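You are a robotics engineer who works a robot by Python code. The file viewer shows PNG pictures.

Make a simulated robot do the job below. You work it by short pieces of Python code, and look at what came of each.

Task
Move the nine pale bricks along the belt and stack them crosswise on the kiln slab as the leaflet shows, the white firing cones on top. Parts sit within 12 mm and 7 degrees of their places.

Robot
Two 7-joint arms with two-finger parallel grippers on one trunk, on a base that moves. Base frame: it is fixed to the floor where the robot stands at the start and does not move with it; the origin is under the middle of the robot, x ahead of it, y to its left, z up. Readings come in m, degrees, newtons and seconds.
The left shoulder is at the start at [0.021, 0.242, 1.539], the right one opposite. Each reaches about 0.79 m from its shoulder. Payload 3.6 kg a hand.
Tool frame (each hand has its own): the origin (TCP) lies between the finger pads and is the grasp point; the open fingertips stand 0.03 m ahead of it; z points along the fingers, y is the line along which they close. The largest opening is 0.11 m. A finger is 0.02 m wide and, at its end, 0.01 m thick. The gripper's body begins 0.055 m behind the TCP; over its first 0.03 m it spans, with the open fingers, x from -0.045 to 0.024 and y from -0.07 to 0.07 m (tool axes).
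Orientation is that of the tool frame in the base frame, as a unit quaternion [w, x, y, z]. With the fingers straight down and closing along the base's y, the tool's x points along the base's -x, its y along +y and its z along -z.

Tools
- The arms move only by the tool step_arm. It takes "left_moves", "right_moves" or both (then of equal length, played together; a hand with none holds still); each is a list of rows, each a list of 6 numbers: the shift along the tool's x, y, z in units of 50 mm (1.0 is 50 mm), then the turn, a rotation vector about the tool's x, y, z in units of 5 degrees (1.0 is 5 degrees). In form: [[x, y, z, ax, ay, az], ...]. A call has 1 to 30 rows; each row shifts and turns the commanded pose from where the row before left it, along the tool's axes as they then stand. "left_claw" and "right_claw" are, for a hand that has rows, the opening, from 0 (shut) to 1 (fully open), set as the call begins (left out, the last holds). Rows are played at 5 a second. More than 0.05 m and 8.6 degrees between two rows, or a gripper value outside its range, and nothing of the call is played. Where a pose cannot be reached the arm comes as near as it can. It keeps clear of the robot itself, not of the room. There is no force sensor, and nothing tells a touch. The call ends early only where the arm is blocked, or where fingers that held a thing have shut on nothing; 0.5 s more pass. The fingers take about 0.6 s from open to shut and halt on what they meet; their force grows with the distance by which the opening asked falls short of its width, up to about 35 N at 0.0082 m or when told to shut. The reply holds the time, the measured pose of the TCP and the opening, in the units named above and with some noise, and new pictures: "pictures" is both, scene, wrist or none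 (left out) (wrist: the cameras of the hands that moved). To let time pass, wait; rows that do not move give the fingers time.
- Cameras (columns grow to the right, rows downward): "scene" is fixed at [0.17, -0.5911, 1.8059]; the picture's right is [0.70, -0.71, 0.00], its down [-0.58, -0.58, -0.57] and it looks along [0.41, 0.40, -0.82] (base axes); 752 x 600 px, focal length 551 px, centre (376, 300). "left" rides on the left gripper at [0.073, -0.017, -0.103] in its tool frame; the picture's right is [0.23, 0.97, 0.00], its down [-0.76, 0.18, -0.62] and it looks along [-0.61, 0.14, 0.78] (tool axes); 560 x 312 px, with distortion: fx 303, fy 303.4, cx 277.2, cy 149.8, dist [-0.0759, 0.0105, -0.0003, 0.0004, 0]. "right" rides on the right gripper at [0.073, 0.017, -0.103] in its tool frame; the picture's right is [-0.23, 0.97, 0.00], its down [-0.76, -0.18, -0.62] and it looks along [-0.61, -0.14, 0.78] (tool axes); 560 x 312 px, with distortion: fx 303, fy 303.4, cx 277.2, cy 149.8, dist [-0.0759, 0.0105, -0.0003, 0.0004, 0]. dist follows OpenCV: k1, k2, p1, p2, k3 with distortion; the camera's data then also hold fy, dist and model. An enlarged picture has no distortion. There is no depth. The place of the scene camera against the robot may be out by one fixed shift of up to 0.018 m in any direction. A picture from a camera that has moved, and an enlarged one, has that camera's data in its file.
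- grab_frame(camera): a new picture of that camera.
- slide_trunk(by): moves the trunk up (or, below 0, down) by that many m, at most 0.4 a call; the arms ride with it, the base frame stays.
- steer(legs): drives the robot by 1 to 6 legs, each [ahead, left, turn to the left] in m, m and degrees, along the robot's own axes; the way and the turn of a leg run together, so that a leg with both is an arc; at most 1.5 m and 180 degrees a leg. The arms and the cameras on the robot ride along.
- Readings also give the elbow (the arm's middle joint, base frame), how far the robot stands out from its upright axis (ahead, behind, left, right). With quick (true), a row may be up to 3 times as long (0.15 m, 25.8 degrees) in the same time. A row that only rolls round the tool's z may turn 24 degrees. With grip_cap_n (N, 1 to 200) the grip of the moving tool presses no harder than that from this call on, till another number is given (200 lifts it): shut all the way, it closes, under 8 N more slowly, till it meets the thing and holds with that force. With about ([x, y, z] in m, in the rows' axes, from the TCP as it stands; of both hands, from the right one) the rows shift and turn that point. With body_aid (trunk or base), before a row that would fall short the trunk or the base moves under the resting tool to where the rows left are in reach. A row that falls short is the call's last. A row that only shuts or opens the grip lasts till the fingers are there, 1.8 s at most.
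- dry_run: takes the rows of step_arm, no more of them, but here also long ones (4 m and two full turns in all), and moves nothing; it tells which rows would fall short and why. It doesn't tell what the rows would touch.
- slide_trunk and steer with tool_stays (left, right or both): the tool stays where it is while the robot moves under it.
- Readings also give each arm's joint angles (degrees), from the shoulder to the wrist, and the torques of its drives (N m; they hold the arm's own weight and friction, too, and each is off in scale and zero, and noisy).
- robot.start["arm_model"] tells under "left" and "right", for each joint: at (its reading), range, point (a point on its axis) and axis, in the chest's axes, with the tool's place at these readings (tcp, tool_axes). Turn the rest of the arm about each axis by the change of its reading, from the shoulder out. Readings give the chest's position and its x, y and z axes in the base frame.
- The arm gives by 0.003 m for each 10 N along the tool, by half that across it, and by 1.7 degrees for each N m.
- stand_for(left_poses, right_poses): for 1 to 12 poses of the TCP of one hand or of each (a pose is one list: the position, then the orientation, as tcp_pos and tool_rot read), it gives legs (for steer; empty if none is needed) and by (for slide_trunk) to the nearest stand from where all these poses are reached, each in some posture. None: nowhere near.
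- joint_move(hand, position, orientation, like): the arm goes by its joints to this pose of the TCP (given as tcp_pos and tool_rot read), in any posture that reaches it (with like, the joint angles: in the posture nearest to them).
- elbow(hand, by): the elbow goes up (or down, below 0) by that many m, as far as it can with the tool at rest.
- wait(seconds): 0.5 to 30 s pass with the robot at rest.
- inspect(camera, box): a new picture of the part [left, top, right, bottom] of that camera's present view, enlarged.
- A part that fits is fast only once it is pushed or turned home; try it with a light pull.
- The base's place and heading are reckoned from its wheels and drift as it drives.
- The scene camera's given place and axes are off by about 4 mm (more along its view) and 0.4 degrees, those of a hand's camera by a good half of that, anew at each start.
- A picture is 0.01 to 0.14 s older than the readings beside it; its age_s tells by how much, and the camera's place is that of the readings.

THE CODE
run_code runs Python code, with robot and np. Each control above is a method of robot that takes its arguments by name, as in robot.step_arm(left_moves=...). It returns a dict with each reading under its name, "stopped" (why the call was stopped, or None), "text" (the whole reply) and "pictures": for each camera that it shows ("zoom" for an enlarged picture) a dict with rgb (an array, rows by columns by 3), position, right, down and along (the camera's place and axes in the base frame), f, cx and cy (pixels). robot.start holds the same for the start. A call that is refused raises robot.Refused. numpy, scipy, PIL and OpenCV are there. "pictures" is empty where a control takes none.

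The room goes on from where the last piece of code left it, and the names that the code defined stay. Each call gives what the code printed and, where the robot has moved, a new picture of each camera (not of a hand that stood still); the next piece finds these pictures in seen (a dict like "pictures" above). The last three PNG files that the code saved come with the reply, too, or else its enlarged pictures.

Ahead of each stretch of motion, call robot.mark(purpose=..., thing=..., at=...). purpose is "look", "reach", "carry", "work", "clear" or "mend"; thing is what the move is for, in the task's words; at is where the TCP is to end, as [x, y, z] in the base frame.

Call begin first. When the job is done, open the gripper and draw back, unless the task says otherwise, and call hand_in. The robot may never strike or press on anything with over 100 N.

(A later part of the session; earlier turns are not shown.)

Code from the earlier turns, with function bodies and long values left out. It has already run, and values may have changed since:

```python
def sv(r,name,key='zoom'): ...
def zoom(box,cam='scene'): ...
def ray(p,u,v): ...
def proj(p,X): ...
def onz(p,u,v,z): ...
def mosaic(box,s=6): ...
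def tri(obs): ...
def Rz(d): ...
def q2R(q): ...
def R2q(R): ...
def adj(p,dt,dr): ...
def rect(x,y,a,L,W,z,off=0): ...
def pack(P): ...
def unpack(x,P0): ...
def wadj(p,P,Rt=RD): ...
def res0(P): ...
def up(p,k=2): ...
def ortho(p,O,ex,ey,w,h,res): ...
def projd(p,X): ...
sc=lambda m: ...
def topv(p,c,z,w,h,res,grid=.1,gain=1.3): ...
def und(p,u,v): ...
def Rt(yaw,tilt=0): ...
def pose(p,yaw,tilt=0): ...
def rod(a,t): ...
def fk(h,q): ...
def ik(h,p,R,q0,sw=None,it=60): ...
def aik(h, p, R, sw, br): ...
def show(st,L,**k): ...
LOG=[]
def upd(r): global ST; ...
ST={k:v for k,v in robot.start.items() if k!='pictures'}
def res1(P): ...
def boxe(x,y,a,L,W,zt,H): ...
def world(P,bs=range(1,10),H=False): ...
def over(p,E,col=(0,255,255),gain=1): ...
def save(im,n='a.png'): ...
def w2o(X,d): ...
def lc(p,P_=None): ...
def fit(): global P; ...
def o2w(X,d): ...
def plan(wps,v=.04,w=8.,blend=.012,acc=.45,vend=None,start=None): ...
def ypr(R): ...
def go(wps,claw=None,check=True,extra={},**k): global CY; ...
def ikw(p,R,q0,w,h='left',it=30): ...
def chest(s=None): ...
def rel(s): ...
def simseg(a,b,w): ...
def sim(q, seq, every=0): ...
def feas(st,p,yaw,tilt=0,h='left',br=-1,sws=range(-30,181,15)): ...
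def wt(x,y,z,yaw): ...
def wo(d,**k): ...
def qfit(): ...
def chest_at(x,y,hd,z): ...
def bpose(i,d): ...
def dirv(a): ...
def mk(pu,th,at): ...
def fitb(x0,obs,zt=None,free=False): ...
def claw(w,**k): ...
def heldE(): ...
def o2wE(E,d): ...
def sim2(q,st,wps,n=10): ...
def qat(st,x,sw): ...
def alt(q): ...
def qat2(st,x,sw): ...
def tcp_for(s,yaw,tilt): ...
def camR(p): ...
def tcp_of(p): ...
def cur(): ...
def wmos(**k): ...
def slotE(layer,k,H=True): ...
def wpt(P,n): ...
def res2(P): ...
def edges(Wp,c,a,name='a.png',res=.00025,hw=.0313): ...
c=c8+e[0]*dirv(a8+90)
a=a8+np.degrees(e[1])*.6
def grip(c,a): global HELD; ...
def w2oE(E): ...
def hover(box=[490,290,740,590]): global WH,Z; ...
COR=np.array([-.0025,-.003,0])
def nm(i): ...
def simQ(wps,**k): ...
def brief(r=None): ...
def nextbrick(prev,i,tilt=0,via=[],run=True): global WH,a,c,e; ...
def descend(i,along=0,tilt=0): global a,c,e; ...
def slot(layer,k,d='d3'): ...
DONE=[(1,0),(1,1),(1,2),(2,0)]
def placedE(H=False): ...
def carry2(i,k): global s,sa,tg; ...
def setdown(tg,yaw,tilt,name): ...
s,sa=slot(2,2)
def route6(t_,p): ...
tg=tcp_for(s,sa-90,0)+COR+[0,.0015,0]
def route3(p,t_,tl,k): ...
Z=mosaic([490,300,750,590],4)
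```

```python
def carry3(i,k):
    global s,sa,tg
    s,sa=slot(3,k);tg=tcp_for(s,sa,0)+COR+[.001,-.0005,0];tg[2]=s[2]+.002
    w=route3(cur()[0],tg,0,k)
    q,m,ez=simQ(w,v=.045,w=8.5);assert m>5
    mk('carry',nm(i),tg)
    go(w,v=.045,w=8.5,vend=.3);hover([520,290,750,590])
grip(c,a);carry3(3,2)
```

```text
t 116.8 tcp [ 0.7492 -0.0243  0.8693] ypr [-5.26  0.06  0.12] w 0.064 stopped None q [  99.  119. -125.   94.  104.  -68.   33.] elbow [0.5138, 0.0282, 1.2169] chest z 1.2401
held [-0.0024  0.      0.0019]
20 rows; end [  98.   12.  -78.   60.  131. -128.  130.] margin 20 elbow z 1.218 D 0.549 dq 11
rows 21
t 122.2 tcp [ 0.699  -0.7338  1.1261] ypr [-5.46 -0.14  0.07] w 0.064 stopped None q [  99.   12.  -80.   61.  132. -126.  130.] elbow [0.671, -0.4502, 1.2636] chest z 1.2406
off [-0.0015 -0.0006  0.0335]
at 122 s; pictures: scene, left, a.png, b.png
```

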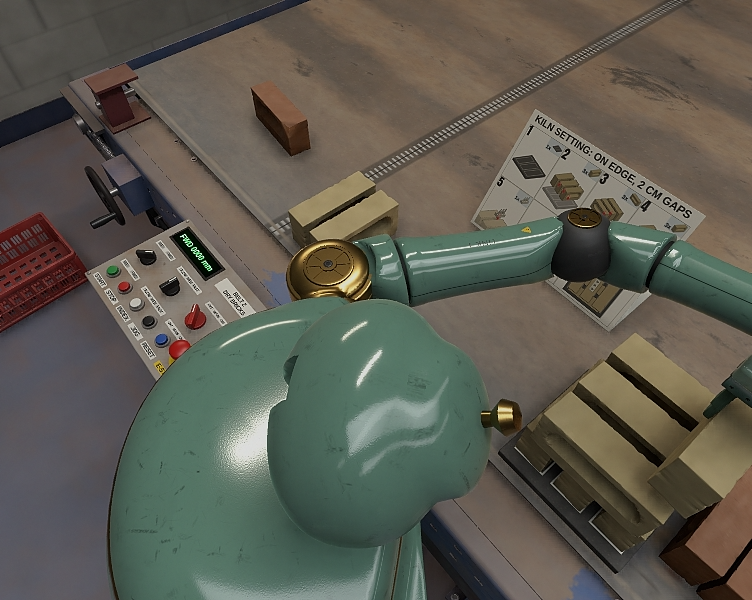

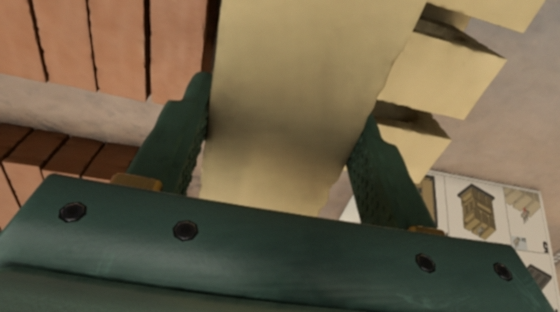

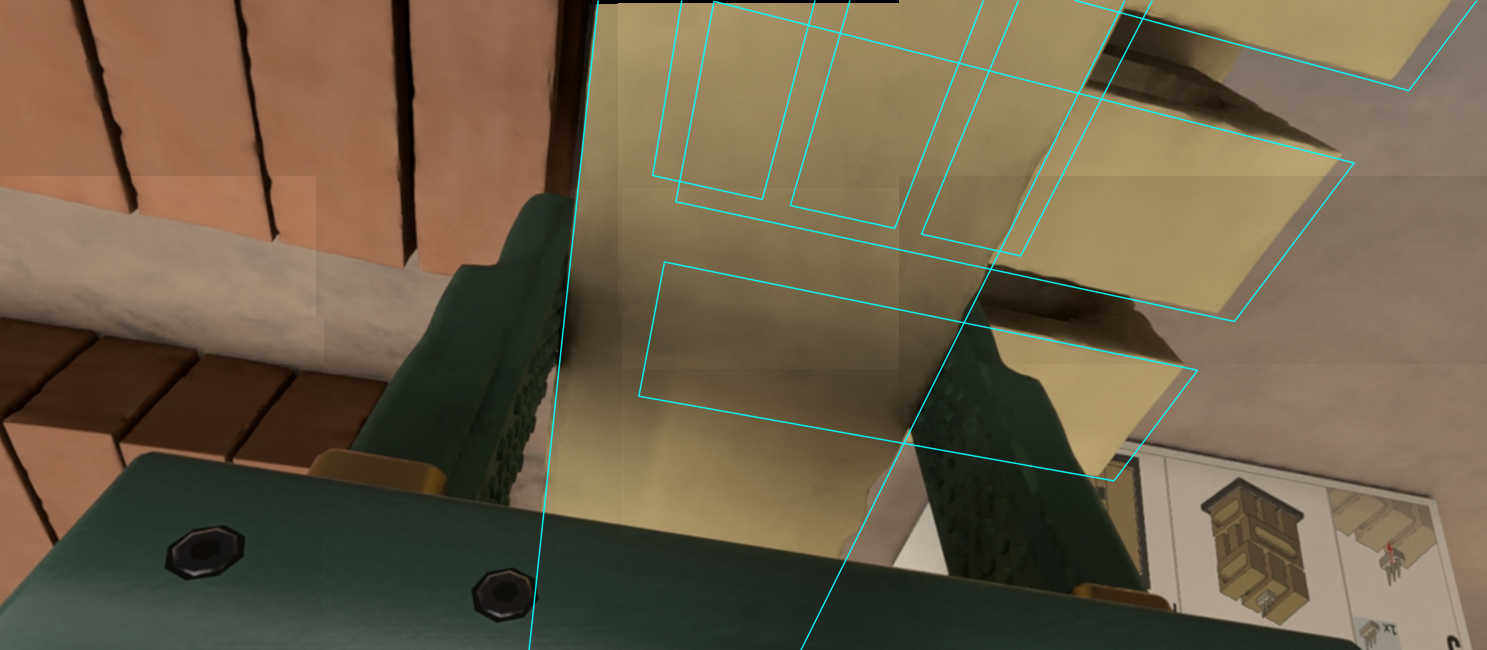

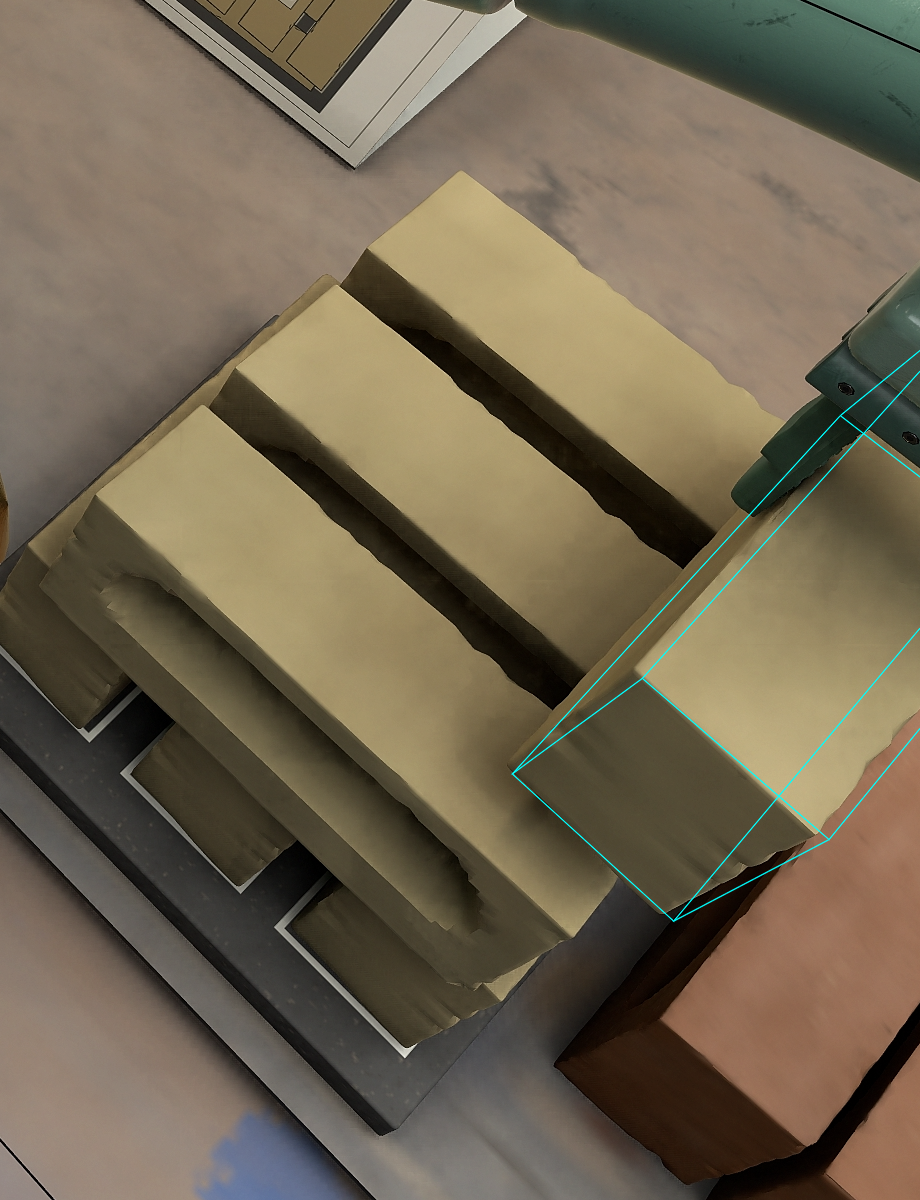

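```python
setdown(tg+[0,-.0003,0],sa,0,nm(3));DONE.append((3,2))
Z=mosaic([600,380,750,560],6);save(over(sc(Z),slotE(3,2),gain=1.4),'b.png')
q=nextbrick(3,2,via=[[.78,-.40,1.09,-5.4,0]],run=False)
s_,_=slot(3,1);print(sim2(q,chest(),[[*(c+[0,0,.06]),a,0],[*c,a,0]]+route3(c,s_,0,1)+[[*s_,sa,0]]))
```

```text
rows 6
t 123.9 tcp [ 0.7003 -0.7328  1.0894] ypr [-5.55 -0.14  0.09] w 0.064 stopped None q [  95.   13.  -80.   62.  127. -122.  128.] elbow [0.6758, -0.4478, 1.2425] chest z 1.2406
rest off [-0.0004  0.0007 -0.0033] [28.49, 0.55, 12.29, 0.67, 0.03, 0.11, 0.02]
23 rows; end [  95.  123. -113.   83.  116.  -78.   18.] margin 22 elbow z 1.231 D 0.547 dq 11
(array([  88.4665,   29.704 ,  -70.8741,   86.3908,  130.8455, -132.4237,  139.8625]), 'm17 j2 122 ez1.21 dq9 D0.507')
at 124 s; pictures: scene, left, b.png
```

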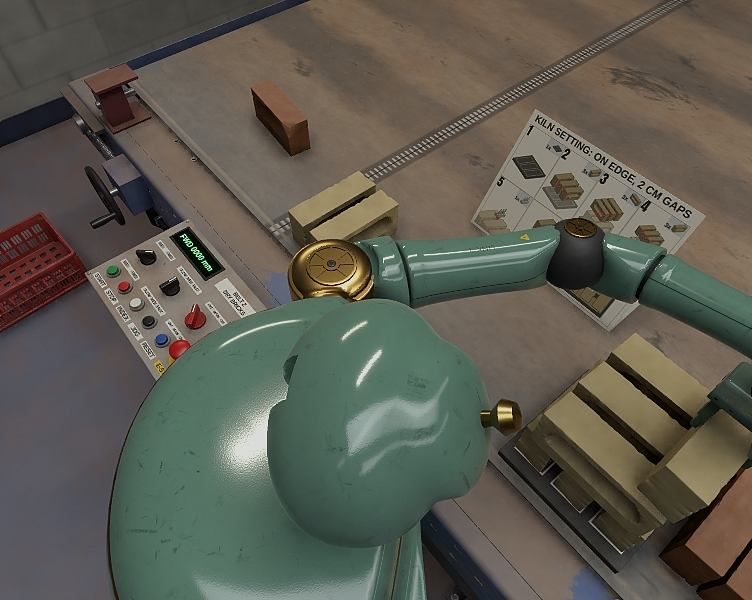

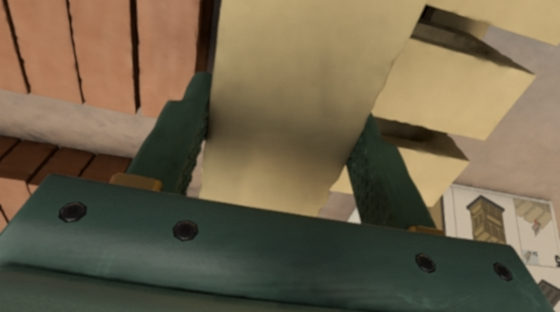

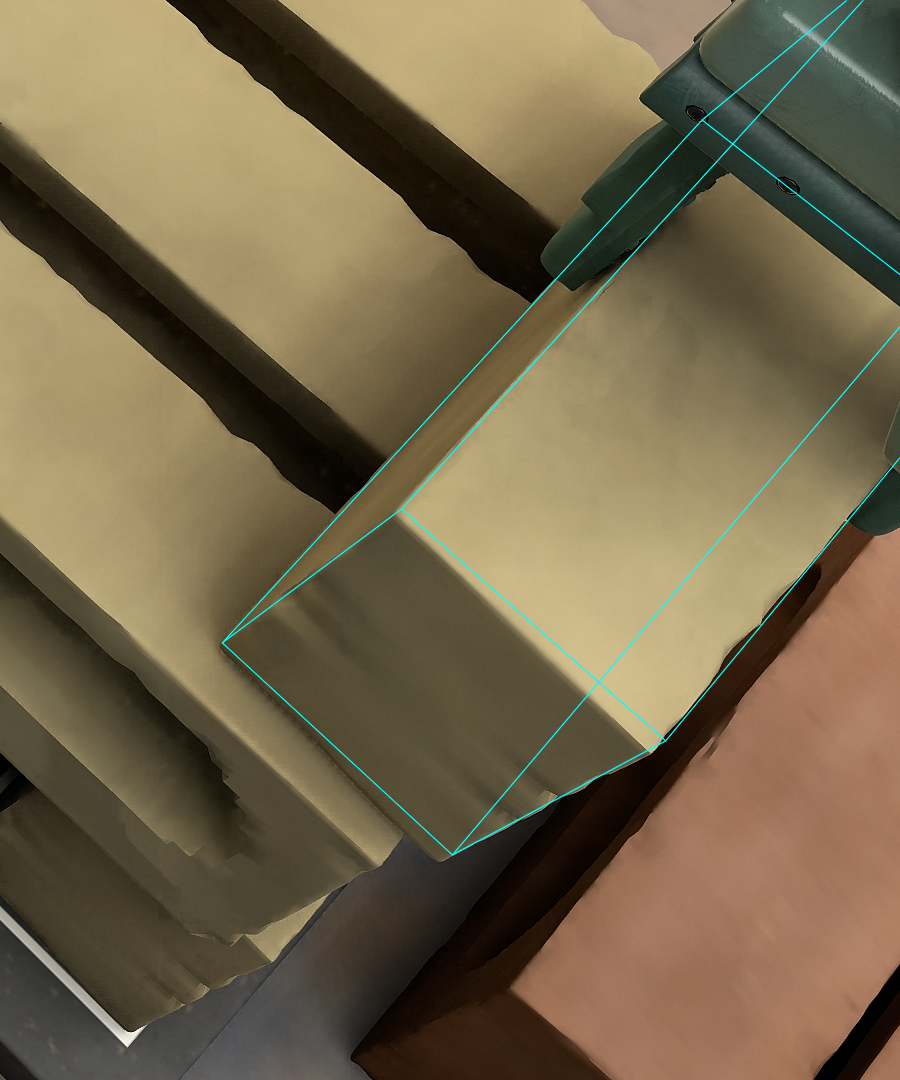

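```python
print(LOG[-2]['left_joint torques'],LOG[-1]['left_joint torques'])
r=upd(robot.step_arm(left_moves=[[0,0,.06,0,0,0]]));brief(r);print(ST['left_joint torques'])
```

```text
[28.74, 1.94, 11.95, 0.31, 0.01, -0.11, -0.07] [28.49, 0.55, 12.29, 0.67, 0.03, 0.11, 0.02]
t 124.2 tcp [ 0.7002 -0.7328  1.0894] ypr [-5.49 -0.12  0.05] w 0.064 stopped None q [  95.   13.  -80.   62.  127. -122.  128.] elbow [0.6746, -0.4506, 1.2405] chest z 1.2407
[25.03, 0.81, 10.97, 0.41, -0.03, 0.12, -0.09]
at 124 s; pictures: scene
```

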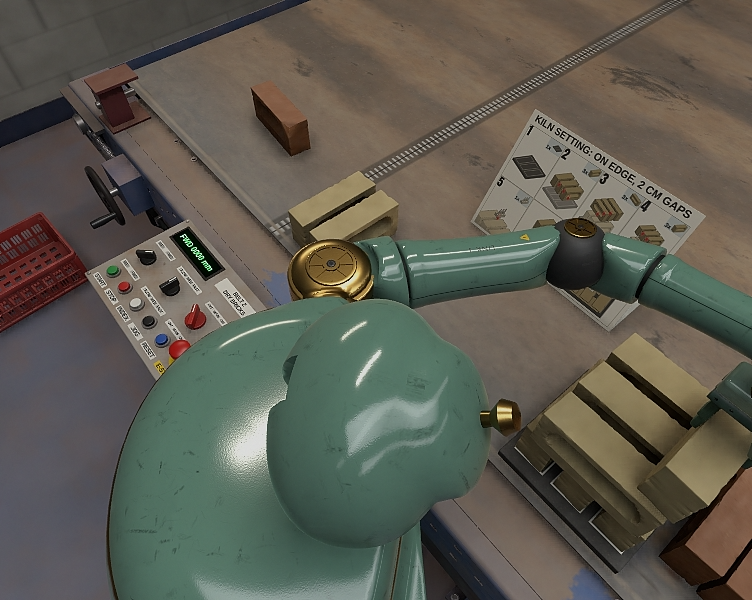

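```python
nextbrick(3,2,via=[[.78,-.40,1.11,-5.4,0]])
Z=mosaic([490,300,750,590],4);save(over(sc(Z),placedE(),gain=1.3),'b.png')
```

```text
23 rows; end [ 100.  124. -113.   83.  114.  -82.   19.] margin 22 elbow z 1.218 D 0.547 dq 11
t 125.7 tcp [ 0.701  -0.7332  1.0871] ypr [-5.48 -0.02  0.24] w 0.0747 stopped None q [  95.   12.  -80.   62.  126. -122.  127.] elbow [0.6737, -0.451, 1.235] chest z 1.2402
rows 23
t 130.9 tcp [0.7547 0.0571 0.9231] ypr [-5.6   0.24 -0.21] w 0.0747 stopped None q [ 104.  126. -114.   84.  112.  -85.   21.] elbow [0.4795, 0.0336, 1.2058] chest z 1.2405
edges n 78 71 lat 1.4 mm yaw -0.30 width 62.2
at 131 s; pictures: scene, left, a.png, b.png
```

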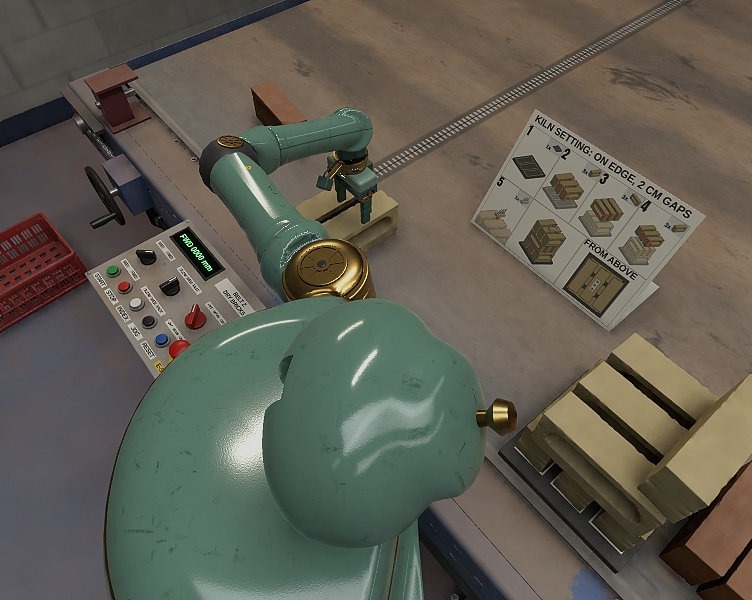

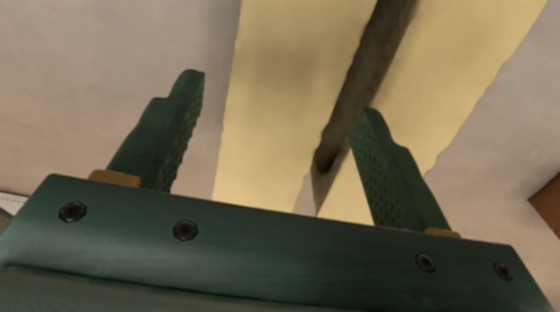

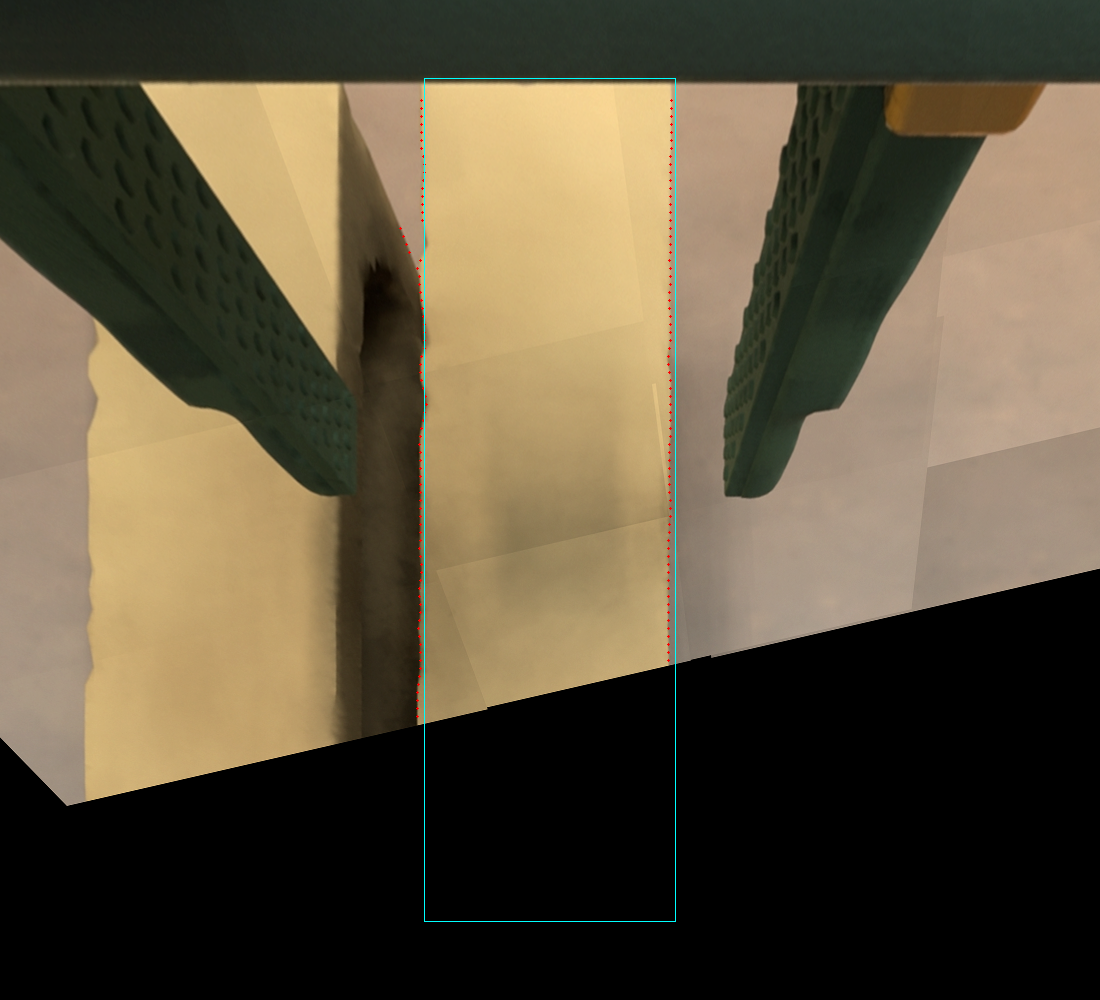

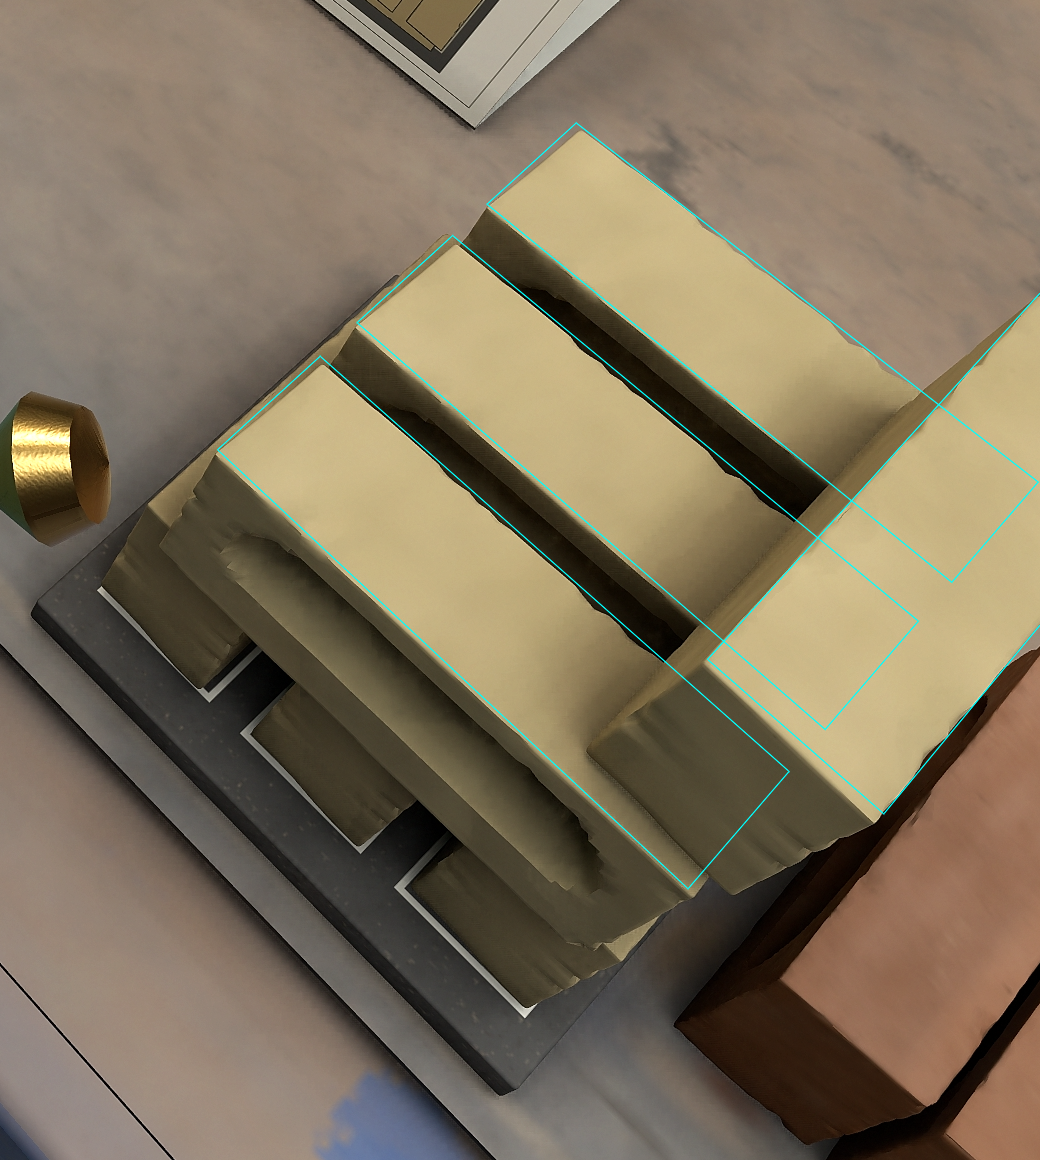

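```python
descend(2,.0005)
```

```text
rows 6
t 132.5 tcp [0.7579 0.0585 0.8695] ypr [-5.04 -0.4   0.08] w 0.0747 stopped None q [ 112.  123. -127.   77.  108.  -78.   16.] elbow [0.4999, 0.0269, 1.1819] chest z 1.2404
edges n 38 26 lat -0.8 mm yaw -0.32 width 61.7
tcp-brick [ 0.0001 -0.0005  0.0021]
at 132 s; pictures: scene, left, a.png, b.png
```

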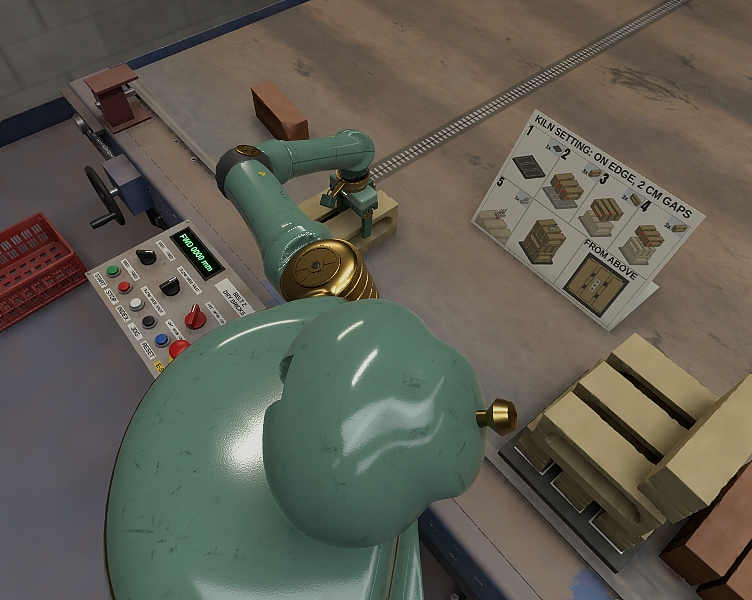

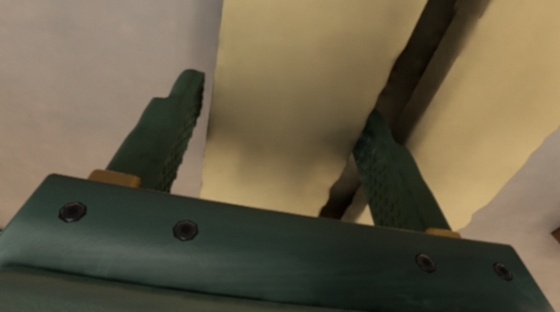

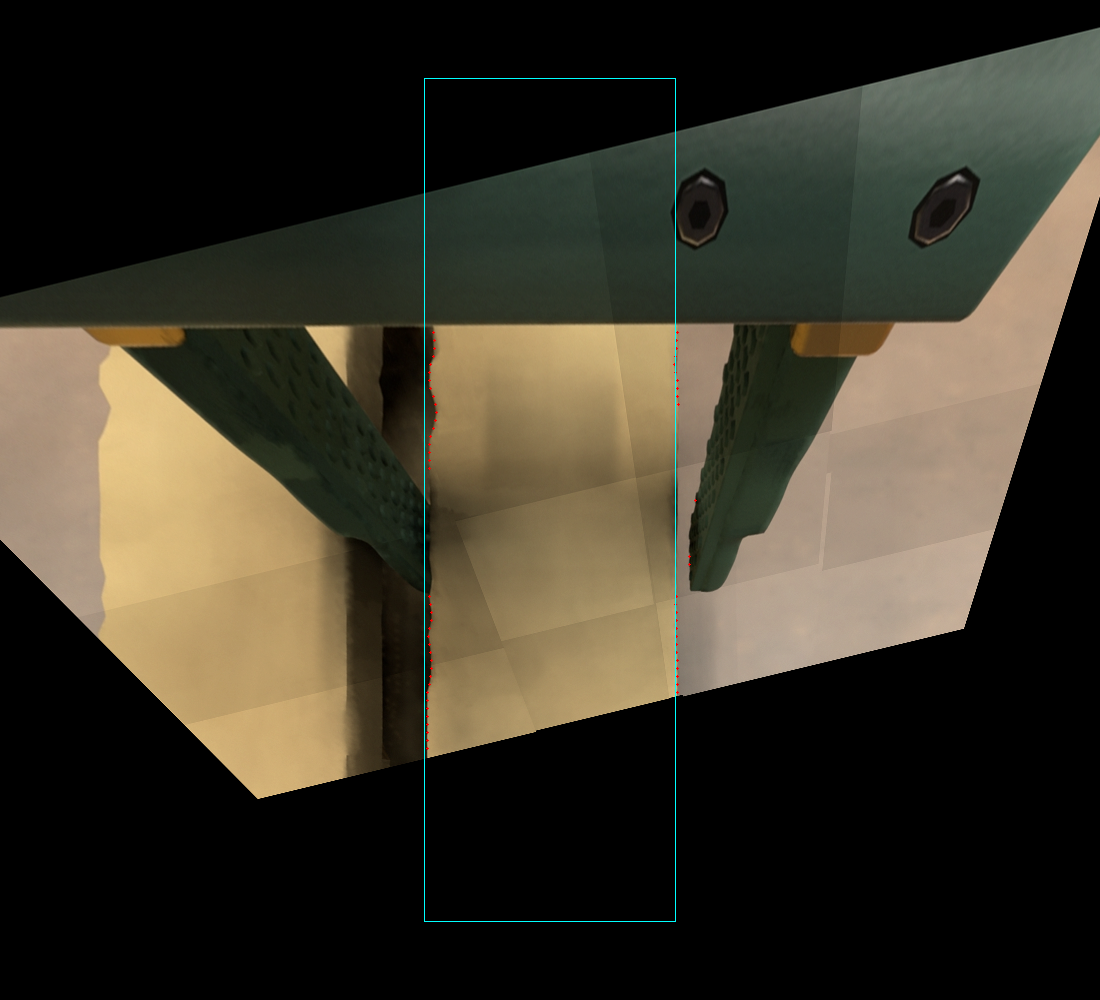

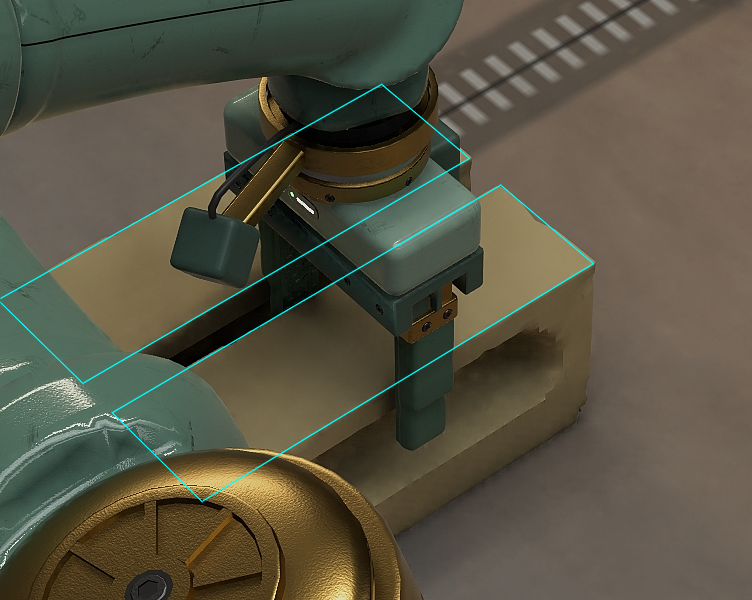

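```python
def carry3(i,k):
    global s,sa,tg
    s,sa=slot(3,k);tg=tcp_for(s,sa,0)+COR+[.001,0,0];tg[2]=1.0895
    w=route3(cur()[0],tg,0,k);w[-1][1]+=.003
    q,m,ez=simQ(w,v=.045,w=8.5);assert m>5
    mk('carry',nm(i),tg)
    go(w,v=.045,w=8.5,vend=.25);hover([520,290,750,590])
grip(c,a);carry3(2,1)
```

```text
t 133.4 tcp [0.7581 0.0589 0.8692] ypr [-5.06 -0.42  0.12] w 0.0639 stopped None q [ 112.  123. -127.   77.  108.  -78.   16.] elbow [0.4999, 0.0269, 1.1819] chest z 1.2404
held [0.0002 0.     0.0018]
20 rows; end [ 100.   30.  -80.   85.  138. -128.  137.] margin 20 elbow z 1.185 D 0.501 dq 9
rows 21
t 138.6 tcp [ 0.7092 -0.6407  1.1374] ypr [-5.3  -0.    0.09] w 0.0638 stopped None q [ 102.   31.  -83.   86.  138. -125.  136.] elbow [0.7155, -0.3535, 1.2744] chest z 1.244
off [-0.0026  0.0072  0.0479]
at 139 s; pictures: scene, left, a.png, b.png
```

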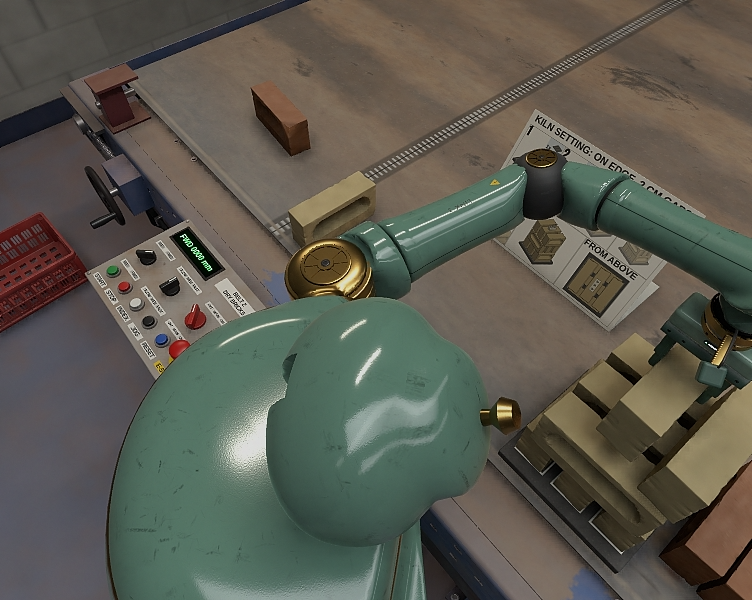

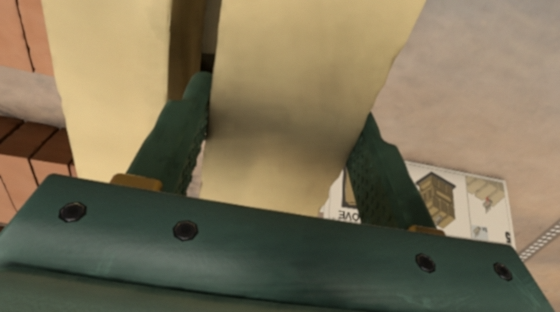

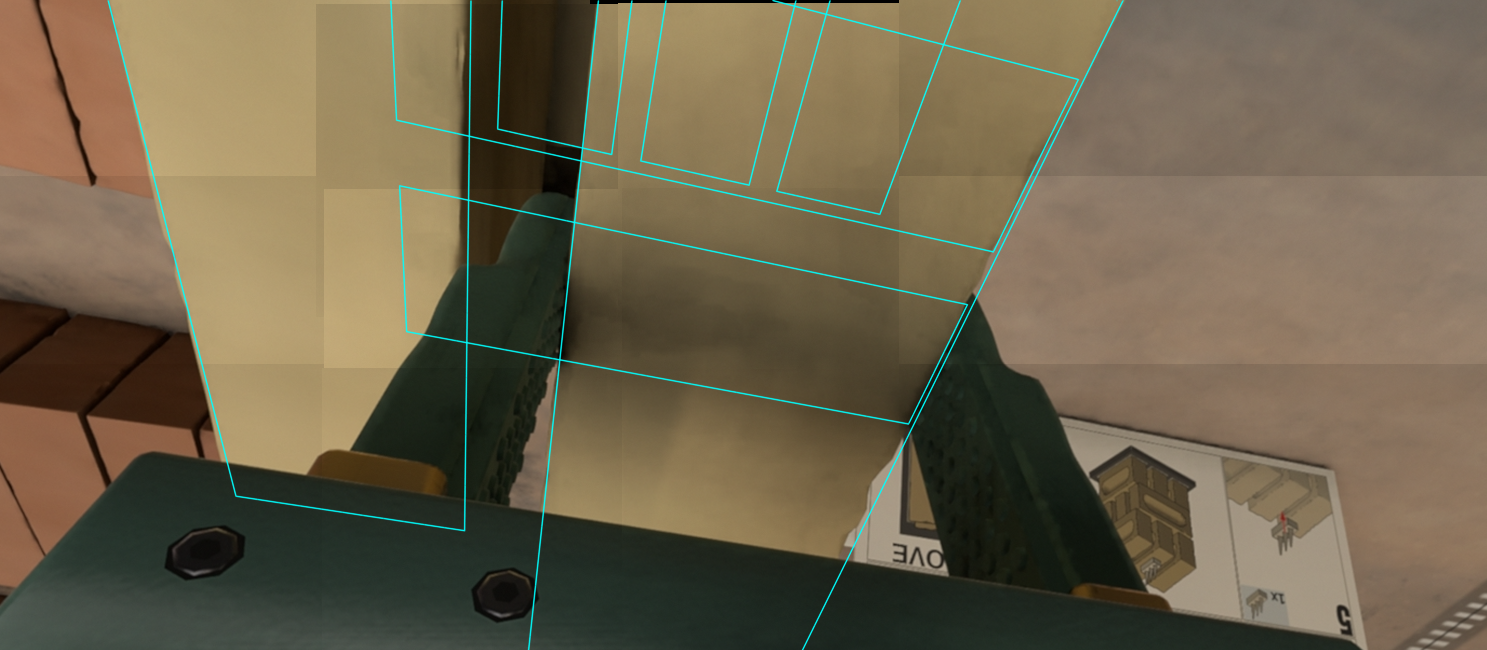

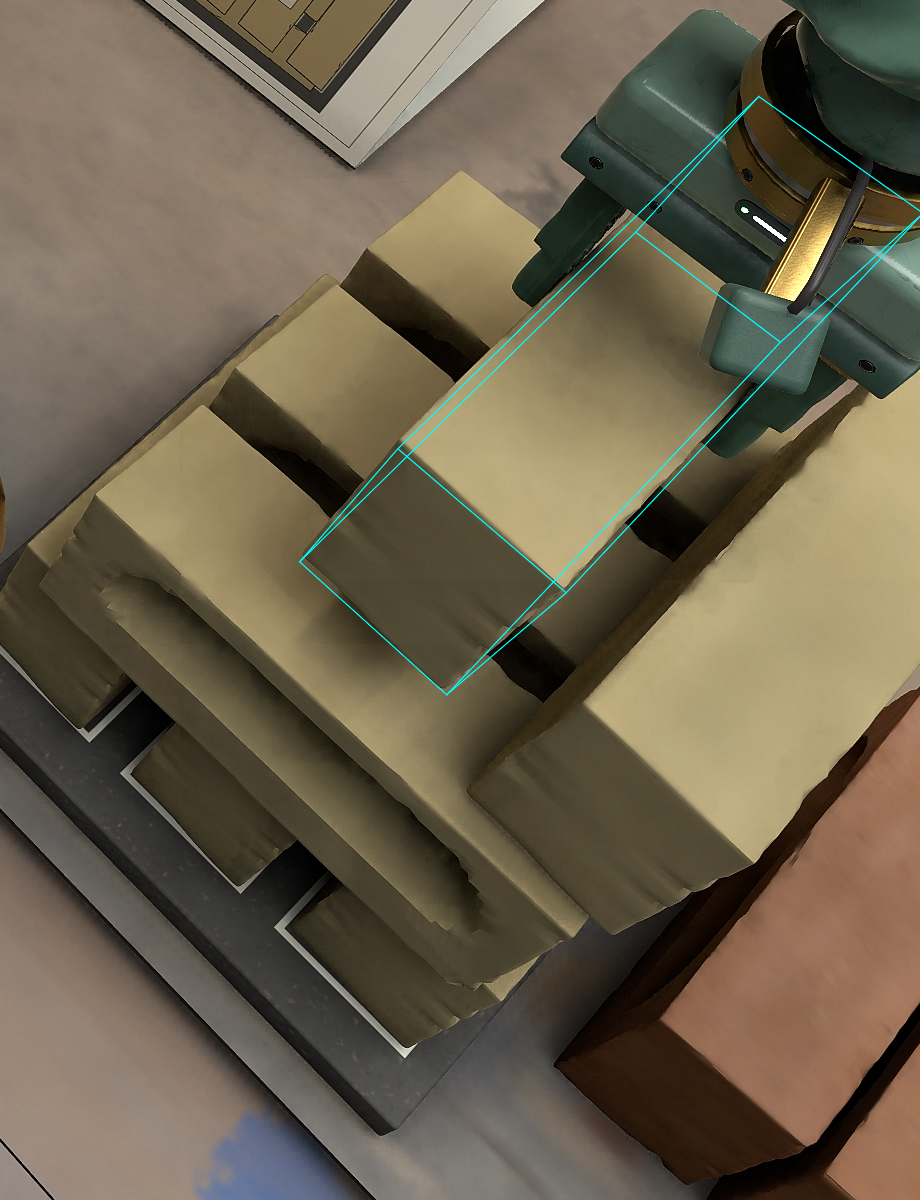

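```python
setdown(tg+[0,.0013,0],sa,0,nm(2));DONE.append((3,1))
Z=mosaic([570,320,750,500],6);save(over(sc(Z),slotE(3,1),gain=1.4),'b.png')
q=nextbrick(2,1,via=[[.785,-.38,1.11,-5.4,0]],run=False)
s_,_=slot(3,0);print(sim2(q,chest(),[[*(c+[0,0,.06]),a,0],[*c,a,0]]+route3(c,s_,0,0)+[[*s_,sa,0]]))
```

```text
rows 7
t 140.2 tcp [ 0.7117 -0.6475  1.0907] ypr [-5.49 -0.01  0.29] w 0.0638 stopped None q [  94.   30.  -79.   86.  131. -124.  135.] elbow [0.7141, -0.3608, 1.2359] chest z 1.2408
rest off [ 0.0006 -0.0007  0.0012] [21.4, 0.44, 11.42, 1.04, 0.35, 0.35, -0.05]
23 rows; end [ 110.  121. -116.   59.  117.  -89.    2.] margin 22 elbow z 1.193 D 0.552 dq 11
(array([  87.3548,   45.4835,  -70.7993,  102.9968,  134.5649, -131.0259,  140.4626]), 'm15 j2 123 ez1.16 dq11 D0.568')
at 140 s; pictures: scene, left, b.png
```

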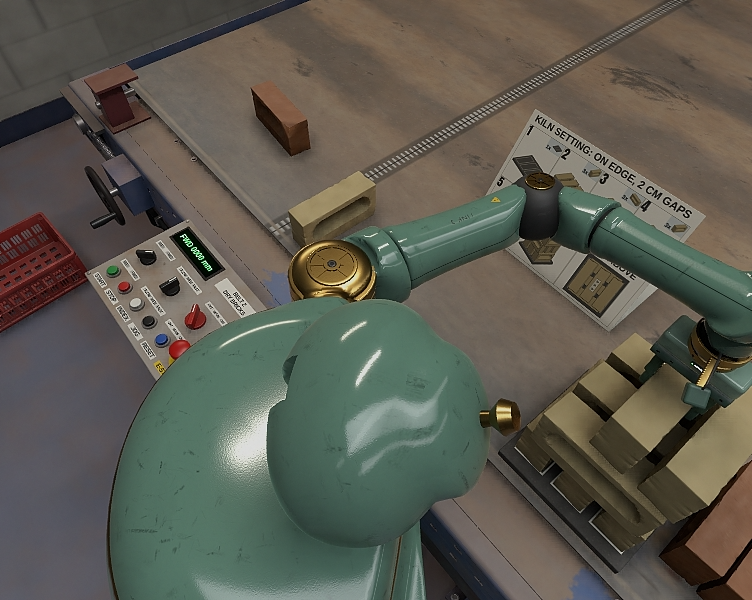

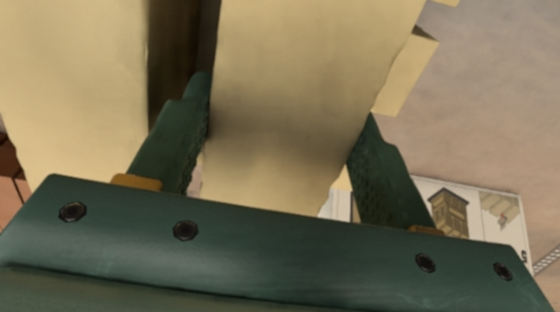

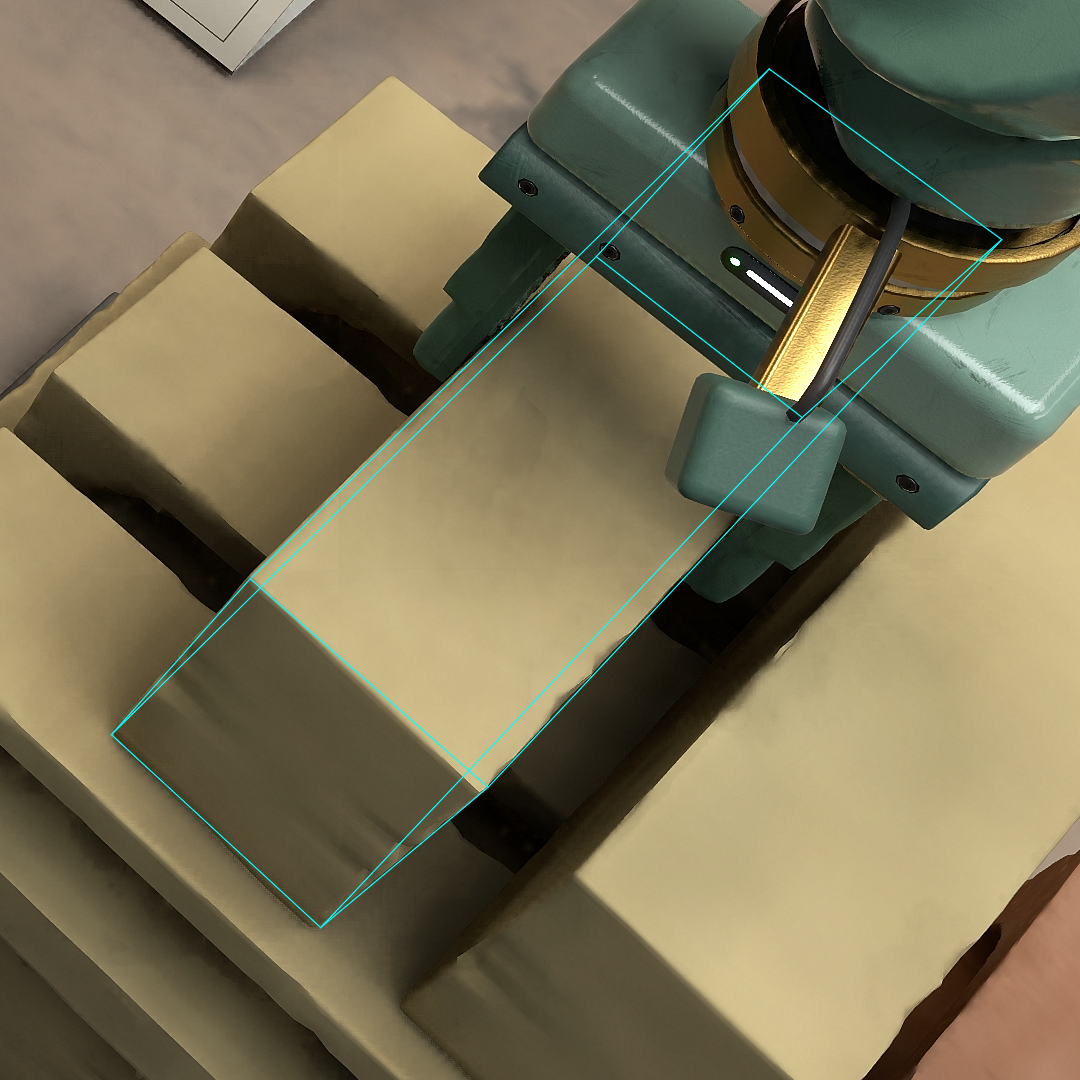

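```python
nextbrick(2,1,via=[[.785,-.38,1.11,-5.4,0]])
Z=mosaic([490,300,750,590],4);save(over(sc(Z),placedE(),gain=1.3),'b.png')
```

```text
23 rows; end [ 110.  121. -116.   59.  117.  -89.    2.] margin 22 elbow z 1.193 D 0.552 dq 11
t 141.7 tcp [ 0.7119 -0.6468  1.0873] ypr [-5.49  0.39 -0.05] w 0.0747 stopped None q [  94.   30.  -79.   86.  130. -123.  134.] elbow [0.7156, -0.3611, 1.233] chest z 1.2395
rows 23
t 146.8 tcp [0.7622 0.1394 0.9231] ypr [-5.48 -0.05 -0.11] w 0.0747 stopped None q [ 114.  122. -116.   59.  114.  -91.    3.] elbow [0.5062, 0.0263, 1.1816] chest z 1.2416
edges n 66 71 lat 1.2 mm yaw -0.42 width 62.1
at 147 s; pictures: scene, left, a.png, b.png
```

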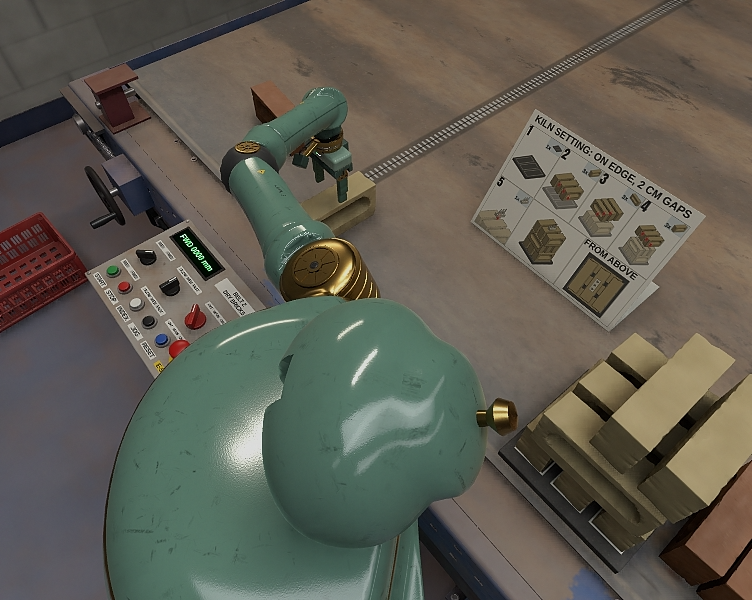

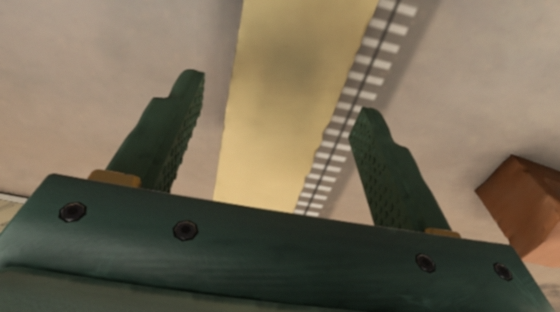

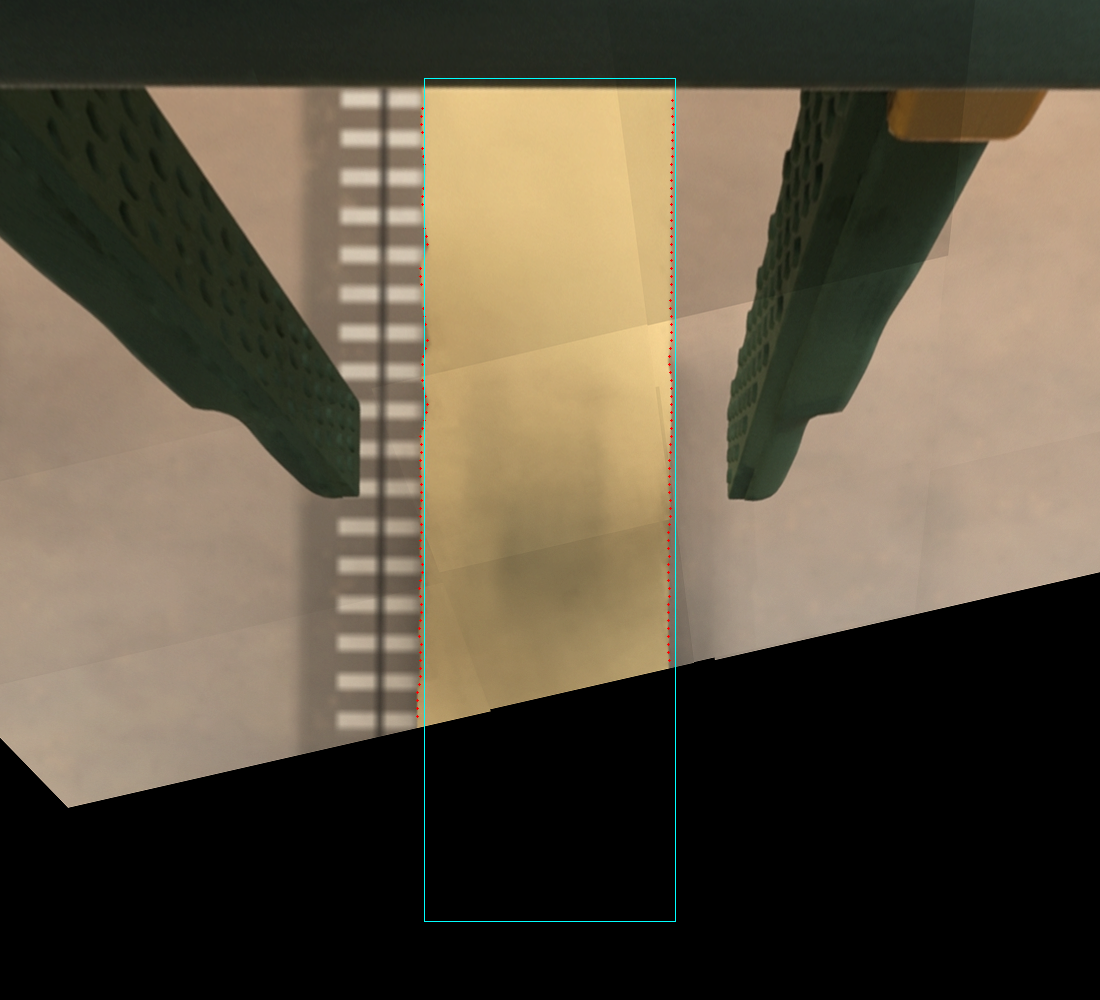

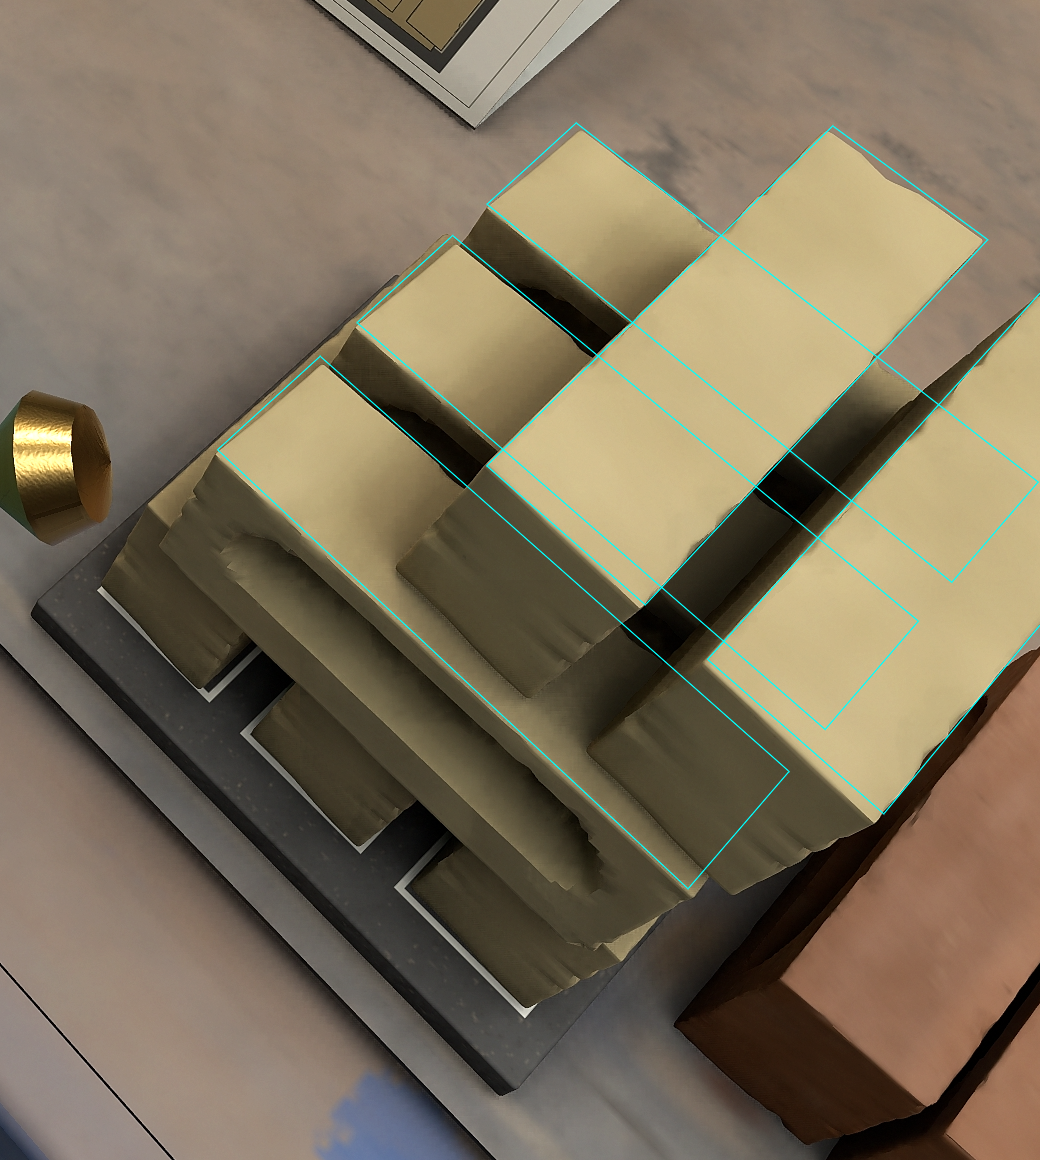

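```python
descend(1,0)
```

```text
rows 6
t 148.3 tcp [0.7667 0.1429 0.8703] ypr [-5.36 -0.16 -0.02] w 0.0747 stopped None q [ 126.  119. -131.   49.  112.  -83.   -4.] elbow [0.5265, 0.0114, 1.1607] chest z 1.2416
edges n 37 27 lat 1.0 mm yaw -0.33 width 62.5
tcp-brick [0.0014 0.0008 0.0028]
at 148 s; pictures: scene, left, a.png, b.png
```

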